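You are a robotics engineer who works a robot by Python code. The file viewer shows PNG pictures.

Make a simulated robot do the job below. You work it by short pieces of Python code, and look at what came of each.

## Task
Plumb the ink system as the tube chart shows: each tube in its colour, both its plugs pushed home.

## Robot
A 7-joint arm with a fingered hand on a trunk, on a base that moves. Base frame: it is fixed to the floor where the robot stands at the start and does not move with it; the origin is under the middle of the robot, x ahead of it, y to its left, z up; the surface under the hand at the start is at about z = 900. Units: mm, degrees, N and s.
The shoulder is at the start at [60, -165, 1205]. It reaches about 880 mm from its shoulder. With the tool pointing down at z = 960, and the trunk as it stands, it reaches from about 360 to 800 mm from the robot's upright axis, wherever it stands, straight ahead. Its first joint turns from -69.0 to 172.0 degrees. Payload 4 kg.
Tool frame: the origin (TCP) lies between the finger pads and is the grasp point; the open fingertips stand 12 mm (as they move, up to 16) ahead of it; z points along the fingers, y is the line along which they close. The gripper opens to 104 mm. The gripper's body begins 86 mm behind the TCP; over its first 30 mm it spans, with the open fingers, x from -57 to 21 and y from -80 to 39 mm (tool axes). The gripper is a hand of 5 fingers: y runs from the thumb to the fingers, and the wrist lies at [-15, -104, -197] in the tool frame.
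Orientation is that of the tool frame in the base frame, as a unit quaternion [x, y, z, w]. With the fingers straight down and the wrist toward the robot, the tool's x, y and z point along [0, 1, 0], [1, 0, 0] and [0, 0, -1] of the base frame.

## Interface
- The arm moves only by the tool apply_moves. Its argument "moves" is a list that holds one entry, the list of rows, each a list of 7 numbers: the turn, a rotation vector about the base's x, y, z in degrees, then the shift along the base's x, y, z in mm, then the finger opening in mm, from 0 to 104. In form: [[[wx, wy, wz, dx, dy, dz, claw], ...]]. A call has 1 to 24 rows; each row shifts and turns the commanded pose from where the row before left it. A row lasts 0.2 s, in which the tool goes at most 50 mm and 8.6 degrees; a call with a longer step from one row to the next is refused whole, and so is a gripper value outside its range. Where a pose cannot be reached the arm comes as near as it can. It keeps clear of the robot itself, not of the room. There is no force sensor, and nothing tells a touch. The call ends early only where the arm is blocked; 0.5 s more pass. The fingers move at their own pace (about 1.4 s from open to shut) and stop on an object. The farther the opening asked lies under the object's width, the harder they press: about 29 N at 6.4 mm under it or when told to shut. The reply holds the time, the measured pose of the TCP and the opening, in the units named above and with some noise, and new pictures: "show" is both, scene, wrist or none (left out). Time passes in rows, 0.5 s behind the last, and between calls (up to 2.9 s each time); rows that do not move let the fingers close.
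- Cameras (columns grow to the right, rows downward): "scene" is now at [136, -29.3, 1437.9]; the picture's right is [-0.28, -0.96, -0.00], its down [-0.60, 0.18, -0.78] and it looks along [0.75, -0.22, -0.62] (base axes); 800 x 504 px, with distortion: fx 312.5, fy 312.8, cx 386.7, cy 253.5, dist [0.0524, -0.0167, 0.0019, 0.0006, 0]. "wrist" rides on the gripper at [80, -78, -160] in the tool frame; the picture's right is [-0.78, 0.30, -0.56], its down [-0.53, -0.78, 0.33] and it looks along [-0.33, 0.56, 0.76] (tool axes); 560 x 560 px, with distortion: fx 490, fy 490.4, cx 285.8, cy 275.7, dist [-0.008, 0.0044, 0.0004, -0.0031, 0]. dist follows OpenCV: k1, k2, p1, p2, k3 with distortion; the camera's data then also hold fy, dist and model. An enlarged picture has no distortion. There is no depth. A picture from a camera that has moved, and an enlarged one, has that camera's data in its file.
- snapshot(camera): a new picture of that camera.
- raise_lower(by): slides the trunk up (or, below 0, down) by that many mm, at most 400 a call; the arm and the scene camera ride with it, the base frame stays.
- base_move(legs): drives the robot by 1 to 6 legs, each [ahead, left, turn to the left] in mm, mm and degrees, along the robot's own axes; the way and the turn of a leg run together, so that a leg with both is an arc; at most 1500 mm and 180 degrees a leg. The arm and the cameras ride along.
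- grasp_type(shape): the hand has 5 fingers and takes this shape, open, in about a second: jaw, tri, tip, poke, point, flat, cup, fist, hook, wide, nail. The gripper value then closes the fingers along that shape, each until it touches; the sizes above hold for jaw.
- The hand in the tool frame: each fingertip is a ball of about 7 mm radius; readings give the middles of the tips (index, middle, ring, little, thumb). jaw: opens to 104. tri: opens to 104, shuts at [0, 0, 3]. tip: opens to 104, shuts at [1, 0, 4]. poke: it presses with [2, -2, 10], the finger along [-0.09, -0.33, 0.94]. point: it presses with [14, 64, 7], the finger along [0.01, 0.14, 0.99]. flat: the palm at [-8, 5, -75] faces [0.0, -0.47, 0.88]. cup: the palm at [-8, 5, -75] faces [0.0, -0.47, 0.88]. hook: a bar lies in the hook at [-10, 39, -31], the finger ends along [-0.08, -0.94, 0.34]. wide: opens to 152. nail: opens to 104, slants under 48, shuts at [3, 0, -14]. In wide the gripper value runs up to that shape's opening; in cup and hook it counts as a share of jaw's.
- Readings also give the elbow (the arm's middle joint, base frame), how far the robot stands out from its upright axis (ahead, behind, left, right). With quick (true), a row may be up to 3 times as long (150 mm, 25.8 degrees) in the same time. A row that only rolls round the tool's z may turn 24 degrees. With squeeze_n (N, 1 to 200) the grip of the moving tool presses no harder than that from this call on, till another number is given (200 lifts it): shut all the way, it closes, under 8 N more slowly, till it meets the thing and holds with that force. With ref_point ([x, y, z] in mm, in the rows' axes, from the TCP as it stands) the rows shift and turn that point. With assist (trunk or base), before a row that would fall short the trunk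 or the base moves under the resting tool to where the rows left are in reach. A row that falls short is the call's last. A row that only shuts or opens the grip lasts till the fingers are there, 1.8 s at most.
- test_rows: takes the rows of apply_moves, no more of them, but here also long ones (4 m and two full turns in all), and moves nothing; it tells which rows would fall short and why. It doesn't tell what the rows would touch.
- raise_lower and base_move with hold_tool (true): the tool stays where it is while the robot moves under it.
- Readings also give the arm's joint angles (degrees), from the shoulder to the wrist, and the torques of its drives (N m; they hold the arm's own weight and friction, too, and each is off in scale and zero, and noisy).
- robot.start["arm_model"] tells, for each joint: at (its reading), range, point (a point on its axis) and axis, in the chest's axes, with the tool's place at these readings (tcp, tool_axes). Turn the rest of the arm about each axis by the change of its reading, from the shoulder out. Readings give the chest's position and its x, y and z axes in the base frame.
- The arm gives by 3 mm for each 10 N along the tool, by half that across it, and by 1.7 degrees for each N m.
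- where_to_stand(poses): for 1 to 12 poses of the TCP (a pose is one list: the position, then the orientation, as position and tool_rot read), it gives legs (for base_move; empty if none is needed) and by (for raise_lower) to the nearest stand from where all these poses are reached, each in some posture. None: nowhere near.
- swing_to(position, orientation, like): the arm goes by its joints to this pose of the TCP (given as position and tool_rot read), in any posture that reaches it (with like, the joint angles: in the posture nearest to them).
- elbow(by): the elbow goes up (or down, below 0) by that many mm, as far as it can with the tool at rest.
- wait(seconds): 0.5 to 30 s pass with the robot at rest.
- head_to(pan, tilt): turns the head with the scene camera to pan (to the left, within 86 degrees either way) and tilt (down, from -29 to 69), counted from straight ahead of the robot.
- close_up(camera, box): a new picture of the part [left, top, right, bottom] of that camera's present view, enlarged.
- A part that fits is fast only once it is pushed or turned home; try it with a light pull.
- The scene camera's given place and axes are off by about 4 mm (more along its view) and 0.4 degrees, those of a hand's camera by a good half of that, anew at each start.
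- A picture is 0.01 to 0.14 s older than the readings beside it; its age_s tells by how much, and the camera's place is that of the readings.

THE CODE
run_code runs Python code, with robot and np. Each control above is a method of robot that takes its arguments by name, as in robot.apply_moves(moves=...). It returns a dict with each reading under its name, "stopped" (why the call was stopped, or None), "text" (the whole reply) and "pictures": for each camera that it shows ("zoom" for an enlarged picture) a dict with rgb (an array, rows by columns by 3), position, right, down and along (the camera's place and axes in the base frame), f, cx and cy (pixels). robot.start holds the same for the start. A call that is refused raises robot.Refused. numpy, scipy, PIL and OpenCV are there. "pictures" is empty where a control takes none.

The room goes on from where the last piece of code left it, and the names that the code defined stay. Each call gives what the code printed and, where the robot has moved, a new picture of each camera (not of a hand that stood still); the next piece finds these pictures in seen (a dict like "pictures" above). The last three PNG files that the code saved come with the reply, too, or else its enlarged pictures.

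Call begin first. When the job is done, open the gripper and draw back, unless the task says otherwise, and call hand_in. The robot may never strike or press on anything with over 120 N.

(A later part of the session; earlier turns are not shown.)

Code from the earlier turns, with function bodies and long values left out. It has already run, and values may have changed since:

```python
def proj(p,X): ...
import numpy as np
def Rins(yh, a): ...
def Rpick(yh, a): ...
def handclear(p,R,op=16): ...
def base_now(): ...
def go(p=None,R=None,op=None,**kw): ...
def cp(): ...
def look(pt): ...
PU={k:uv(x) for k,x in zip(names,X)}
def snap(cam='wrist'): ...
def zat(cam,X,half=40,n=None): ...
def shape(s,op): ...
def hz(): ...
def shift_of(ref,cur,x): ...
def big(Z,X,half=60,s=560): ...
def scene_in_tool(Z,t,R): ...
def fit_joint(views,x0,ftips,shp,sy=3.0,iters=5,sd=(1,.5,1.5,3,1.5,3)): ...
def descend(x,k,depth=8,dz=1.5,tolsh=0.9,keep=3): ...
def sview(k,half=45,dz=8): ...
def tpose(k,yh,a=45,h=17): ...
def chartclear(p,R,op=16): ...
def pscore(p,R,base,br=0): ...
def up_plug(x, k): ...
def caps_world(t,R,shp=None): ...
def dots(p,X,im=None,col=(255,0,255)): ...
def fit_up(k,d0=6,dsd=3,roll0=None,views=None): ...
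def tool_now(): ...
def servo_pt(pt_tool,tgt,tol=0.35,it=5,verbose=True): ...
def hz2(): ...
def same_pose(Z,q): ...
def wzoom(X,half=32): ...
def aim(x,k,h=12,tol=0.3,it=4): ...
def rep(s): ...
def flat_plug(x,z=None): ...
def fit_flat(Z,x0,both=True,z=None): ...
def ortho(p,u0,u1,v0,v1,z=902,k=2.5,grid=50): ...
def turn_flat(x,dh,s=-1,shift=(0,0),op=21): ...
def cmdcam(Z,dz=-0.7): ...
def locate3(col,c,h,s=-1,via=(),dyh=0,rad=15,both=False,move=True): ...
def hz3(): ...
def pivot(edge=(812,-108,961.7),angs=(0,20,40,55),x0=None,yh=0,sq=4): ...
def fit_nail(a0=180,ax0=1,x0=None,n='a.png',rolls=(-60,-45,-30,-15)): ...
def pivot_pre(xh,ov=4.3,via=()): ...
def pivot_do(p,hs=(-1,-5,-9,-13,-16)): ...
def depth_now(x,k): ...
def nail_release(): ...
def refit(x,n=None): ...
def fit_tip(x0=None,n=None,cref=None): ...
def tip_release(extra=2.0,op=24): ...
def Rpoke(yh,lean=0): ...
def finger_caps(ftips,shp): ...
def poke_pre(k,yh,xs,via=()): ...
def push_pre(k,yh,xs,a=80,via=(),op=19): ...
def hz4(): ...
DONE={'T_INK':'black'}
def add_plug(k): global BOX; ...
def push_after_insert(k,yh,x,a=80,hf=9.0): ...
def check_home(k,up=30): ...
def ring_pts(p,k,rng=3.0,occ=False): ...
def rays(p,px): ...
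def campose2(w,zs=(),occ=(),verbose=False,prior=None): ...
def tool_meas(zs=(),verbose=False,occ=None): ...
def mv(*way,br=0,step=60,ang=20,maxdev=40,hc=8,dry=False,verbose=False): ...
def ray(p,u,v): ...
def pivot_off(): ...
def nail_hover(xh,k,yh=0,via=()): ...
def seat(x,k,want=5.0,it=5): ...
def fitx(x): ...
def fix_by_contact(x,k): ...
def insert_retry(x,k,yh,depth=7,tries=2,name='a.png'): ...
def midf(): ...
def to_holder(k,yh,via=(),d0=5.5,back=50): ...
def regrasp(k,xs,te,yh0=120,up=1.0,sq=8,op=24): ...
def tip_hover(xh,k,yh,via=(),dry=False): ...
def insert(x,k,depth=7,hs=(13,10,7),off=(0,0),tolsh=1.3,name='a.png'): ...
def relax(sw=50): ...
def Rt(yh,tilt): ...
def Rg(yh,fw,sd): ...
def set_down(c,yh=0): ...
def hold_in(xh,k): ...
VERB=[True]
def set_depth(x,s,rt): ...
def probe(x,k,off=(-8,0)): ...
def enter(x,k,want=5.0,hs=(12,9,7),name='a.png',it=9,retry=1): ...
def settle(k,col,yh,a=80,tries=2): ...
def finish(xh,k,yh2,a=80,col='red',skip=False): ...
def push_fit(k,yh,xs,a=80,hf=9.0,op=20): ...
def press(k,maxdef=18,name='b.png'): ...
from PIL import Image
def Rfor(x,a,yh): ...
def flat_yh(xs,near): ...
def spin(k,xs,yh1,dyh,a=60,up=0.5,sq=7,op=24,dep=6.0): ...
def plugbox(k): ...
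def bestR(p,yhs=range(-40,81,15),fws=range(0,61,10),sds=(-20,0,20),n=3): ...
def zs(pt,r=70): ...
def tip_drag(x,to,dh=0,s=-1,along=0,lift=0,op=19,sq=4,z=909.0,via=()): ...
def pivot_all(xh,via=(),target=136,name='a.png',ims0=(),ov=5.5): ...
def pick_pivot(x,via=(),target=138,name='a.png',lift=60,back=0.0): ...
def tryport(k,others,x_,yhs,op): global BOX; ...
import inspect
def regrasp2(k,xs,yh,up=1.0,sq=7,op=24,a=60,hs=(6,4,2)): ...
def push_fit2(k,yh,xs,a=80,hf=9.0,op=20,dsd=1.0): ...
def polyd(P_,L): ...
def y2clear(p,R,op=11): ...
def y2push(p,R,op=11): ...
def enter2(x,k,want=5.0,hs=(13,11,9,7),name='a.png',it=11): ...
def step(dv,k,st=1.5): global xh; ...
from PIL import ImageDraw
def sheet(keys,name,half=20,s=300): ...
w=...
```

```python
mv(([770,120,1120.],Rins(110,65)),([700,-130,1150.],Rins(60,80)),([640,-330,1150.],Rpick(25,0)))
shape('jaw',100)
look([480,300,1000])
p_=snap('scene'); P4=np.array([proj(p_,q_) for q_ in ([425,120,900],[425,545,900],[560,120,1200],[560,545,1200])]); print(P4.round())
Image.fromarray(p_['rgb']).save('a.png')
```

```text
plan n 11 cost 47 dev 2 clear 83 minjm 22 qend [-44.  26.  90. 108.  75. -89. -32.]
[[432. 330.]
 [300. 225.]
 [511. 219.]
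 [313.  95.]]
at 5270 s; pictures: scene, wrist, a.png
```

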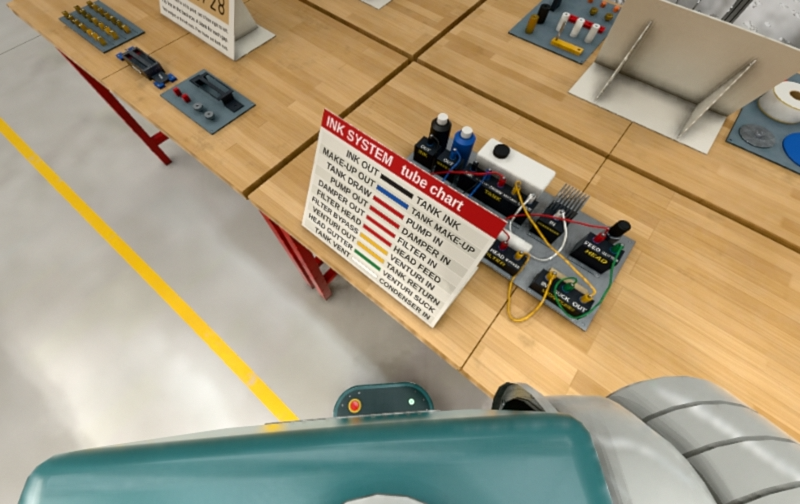

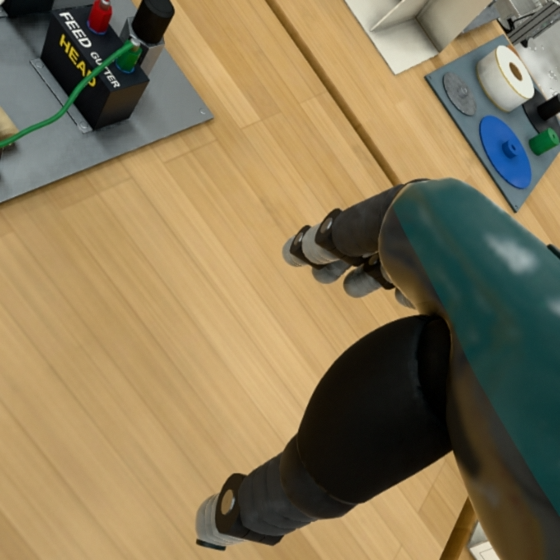

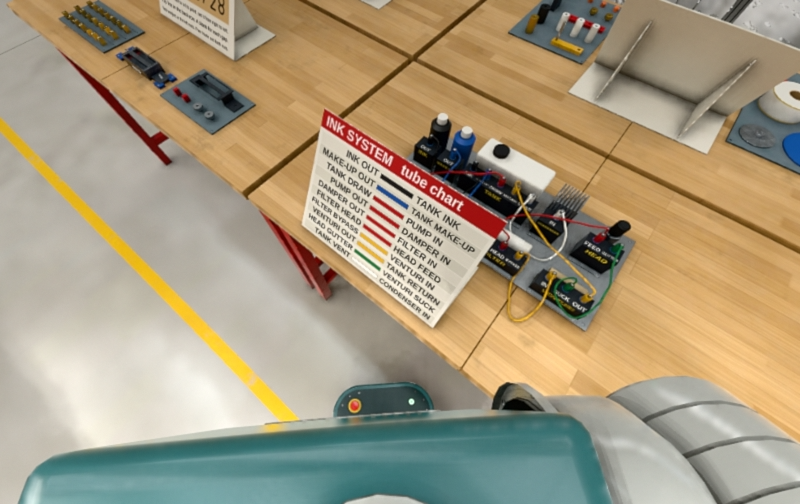

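```python
robot.wait(seconds=3)
Z=robot.close_up(camera='scene',box=[220,100,590,335])['pictures']['zoom']['rgb']; Image.fromarray(Z).save('a.png')
Z=robot.close_up(camera='scene',box=[390,105,690,335])['pictures']['zoom']['rgb']; Image.fromarray(Z).save('b.png')
print(len(DONE),DONE)
```

```text
20 {'T_INK': 'black', 'INK_OUT': 'black', 'D_IN': 'red', 'P_OUT': 'red', 'T_MU': 'blue', 'MU_OUT': 'blue', 'T_DRAW': 'red', 'P_IN': 'red', 'D_OUT': 'red', 'F_IN': 'red', 'C_IN': 'white', 'T_VENT': 'white', 'H_FEED': 'red', 'F_HEAD': 'red', 'V_OUT': 'yellow', 'T_RET': 'yellow', 'F_BYP': 'yellow', 'V_IN': 'yellow', 'V_SUCK': 'green', 'H_GUT': 'green'}
at 5273 s; pictures: scene, wrist, a.png, b.png
```

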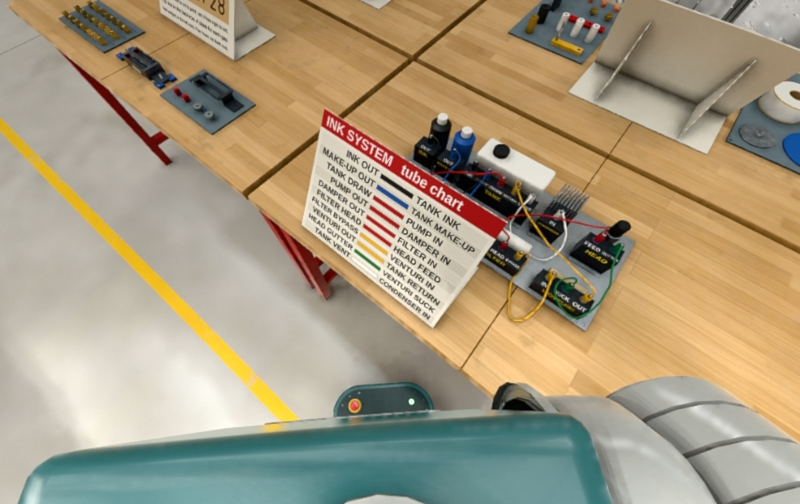

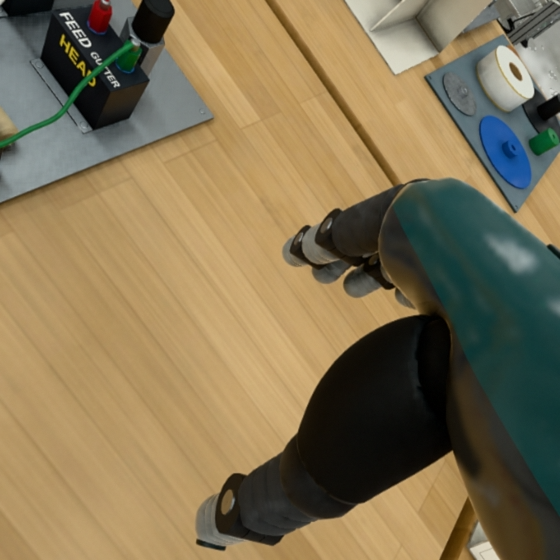

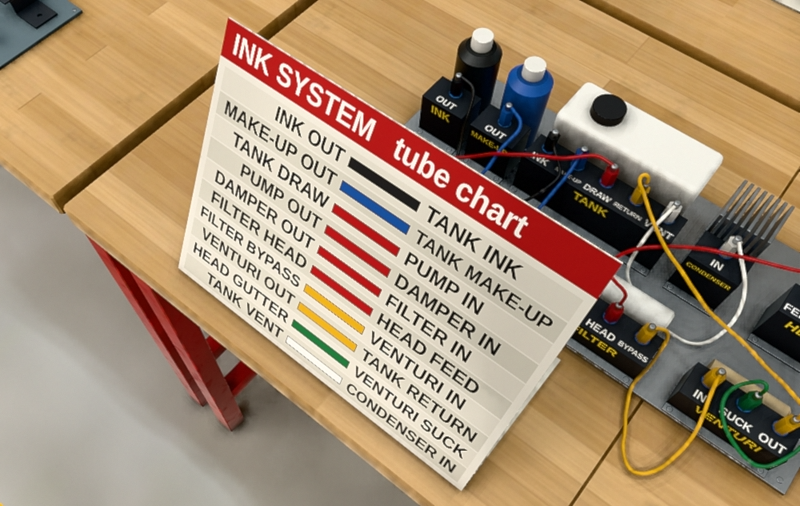

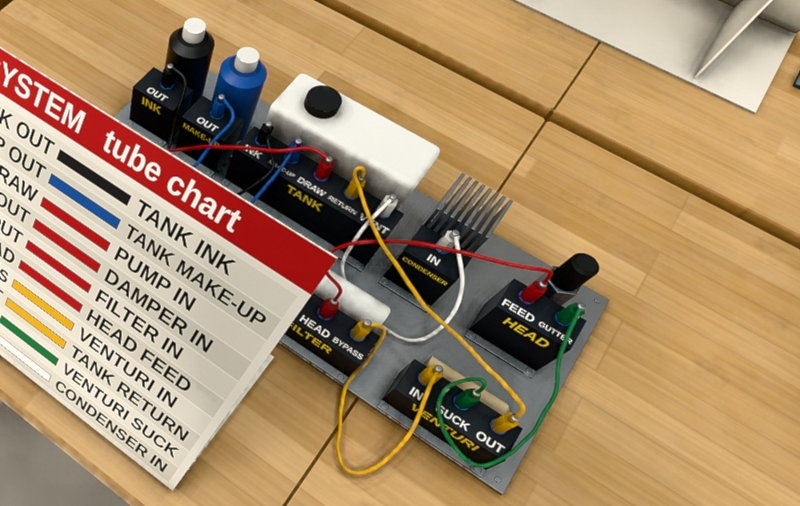

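Request:
hand_in()

```text
Handed in.
```

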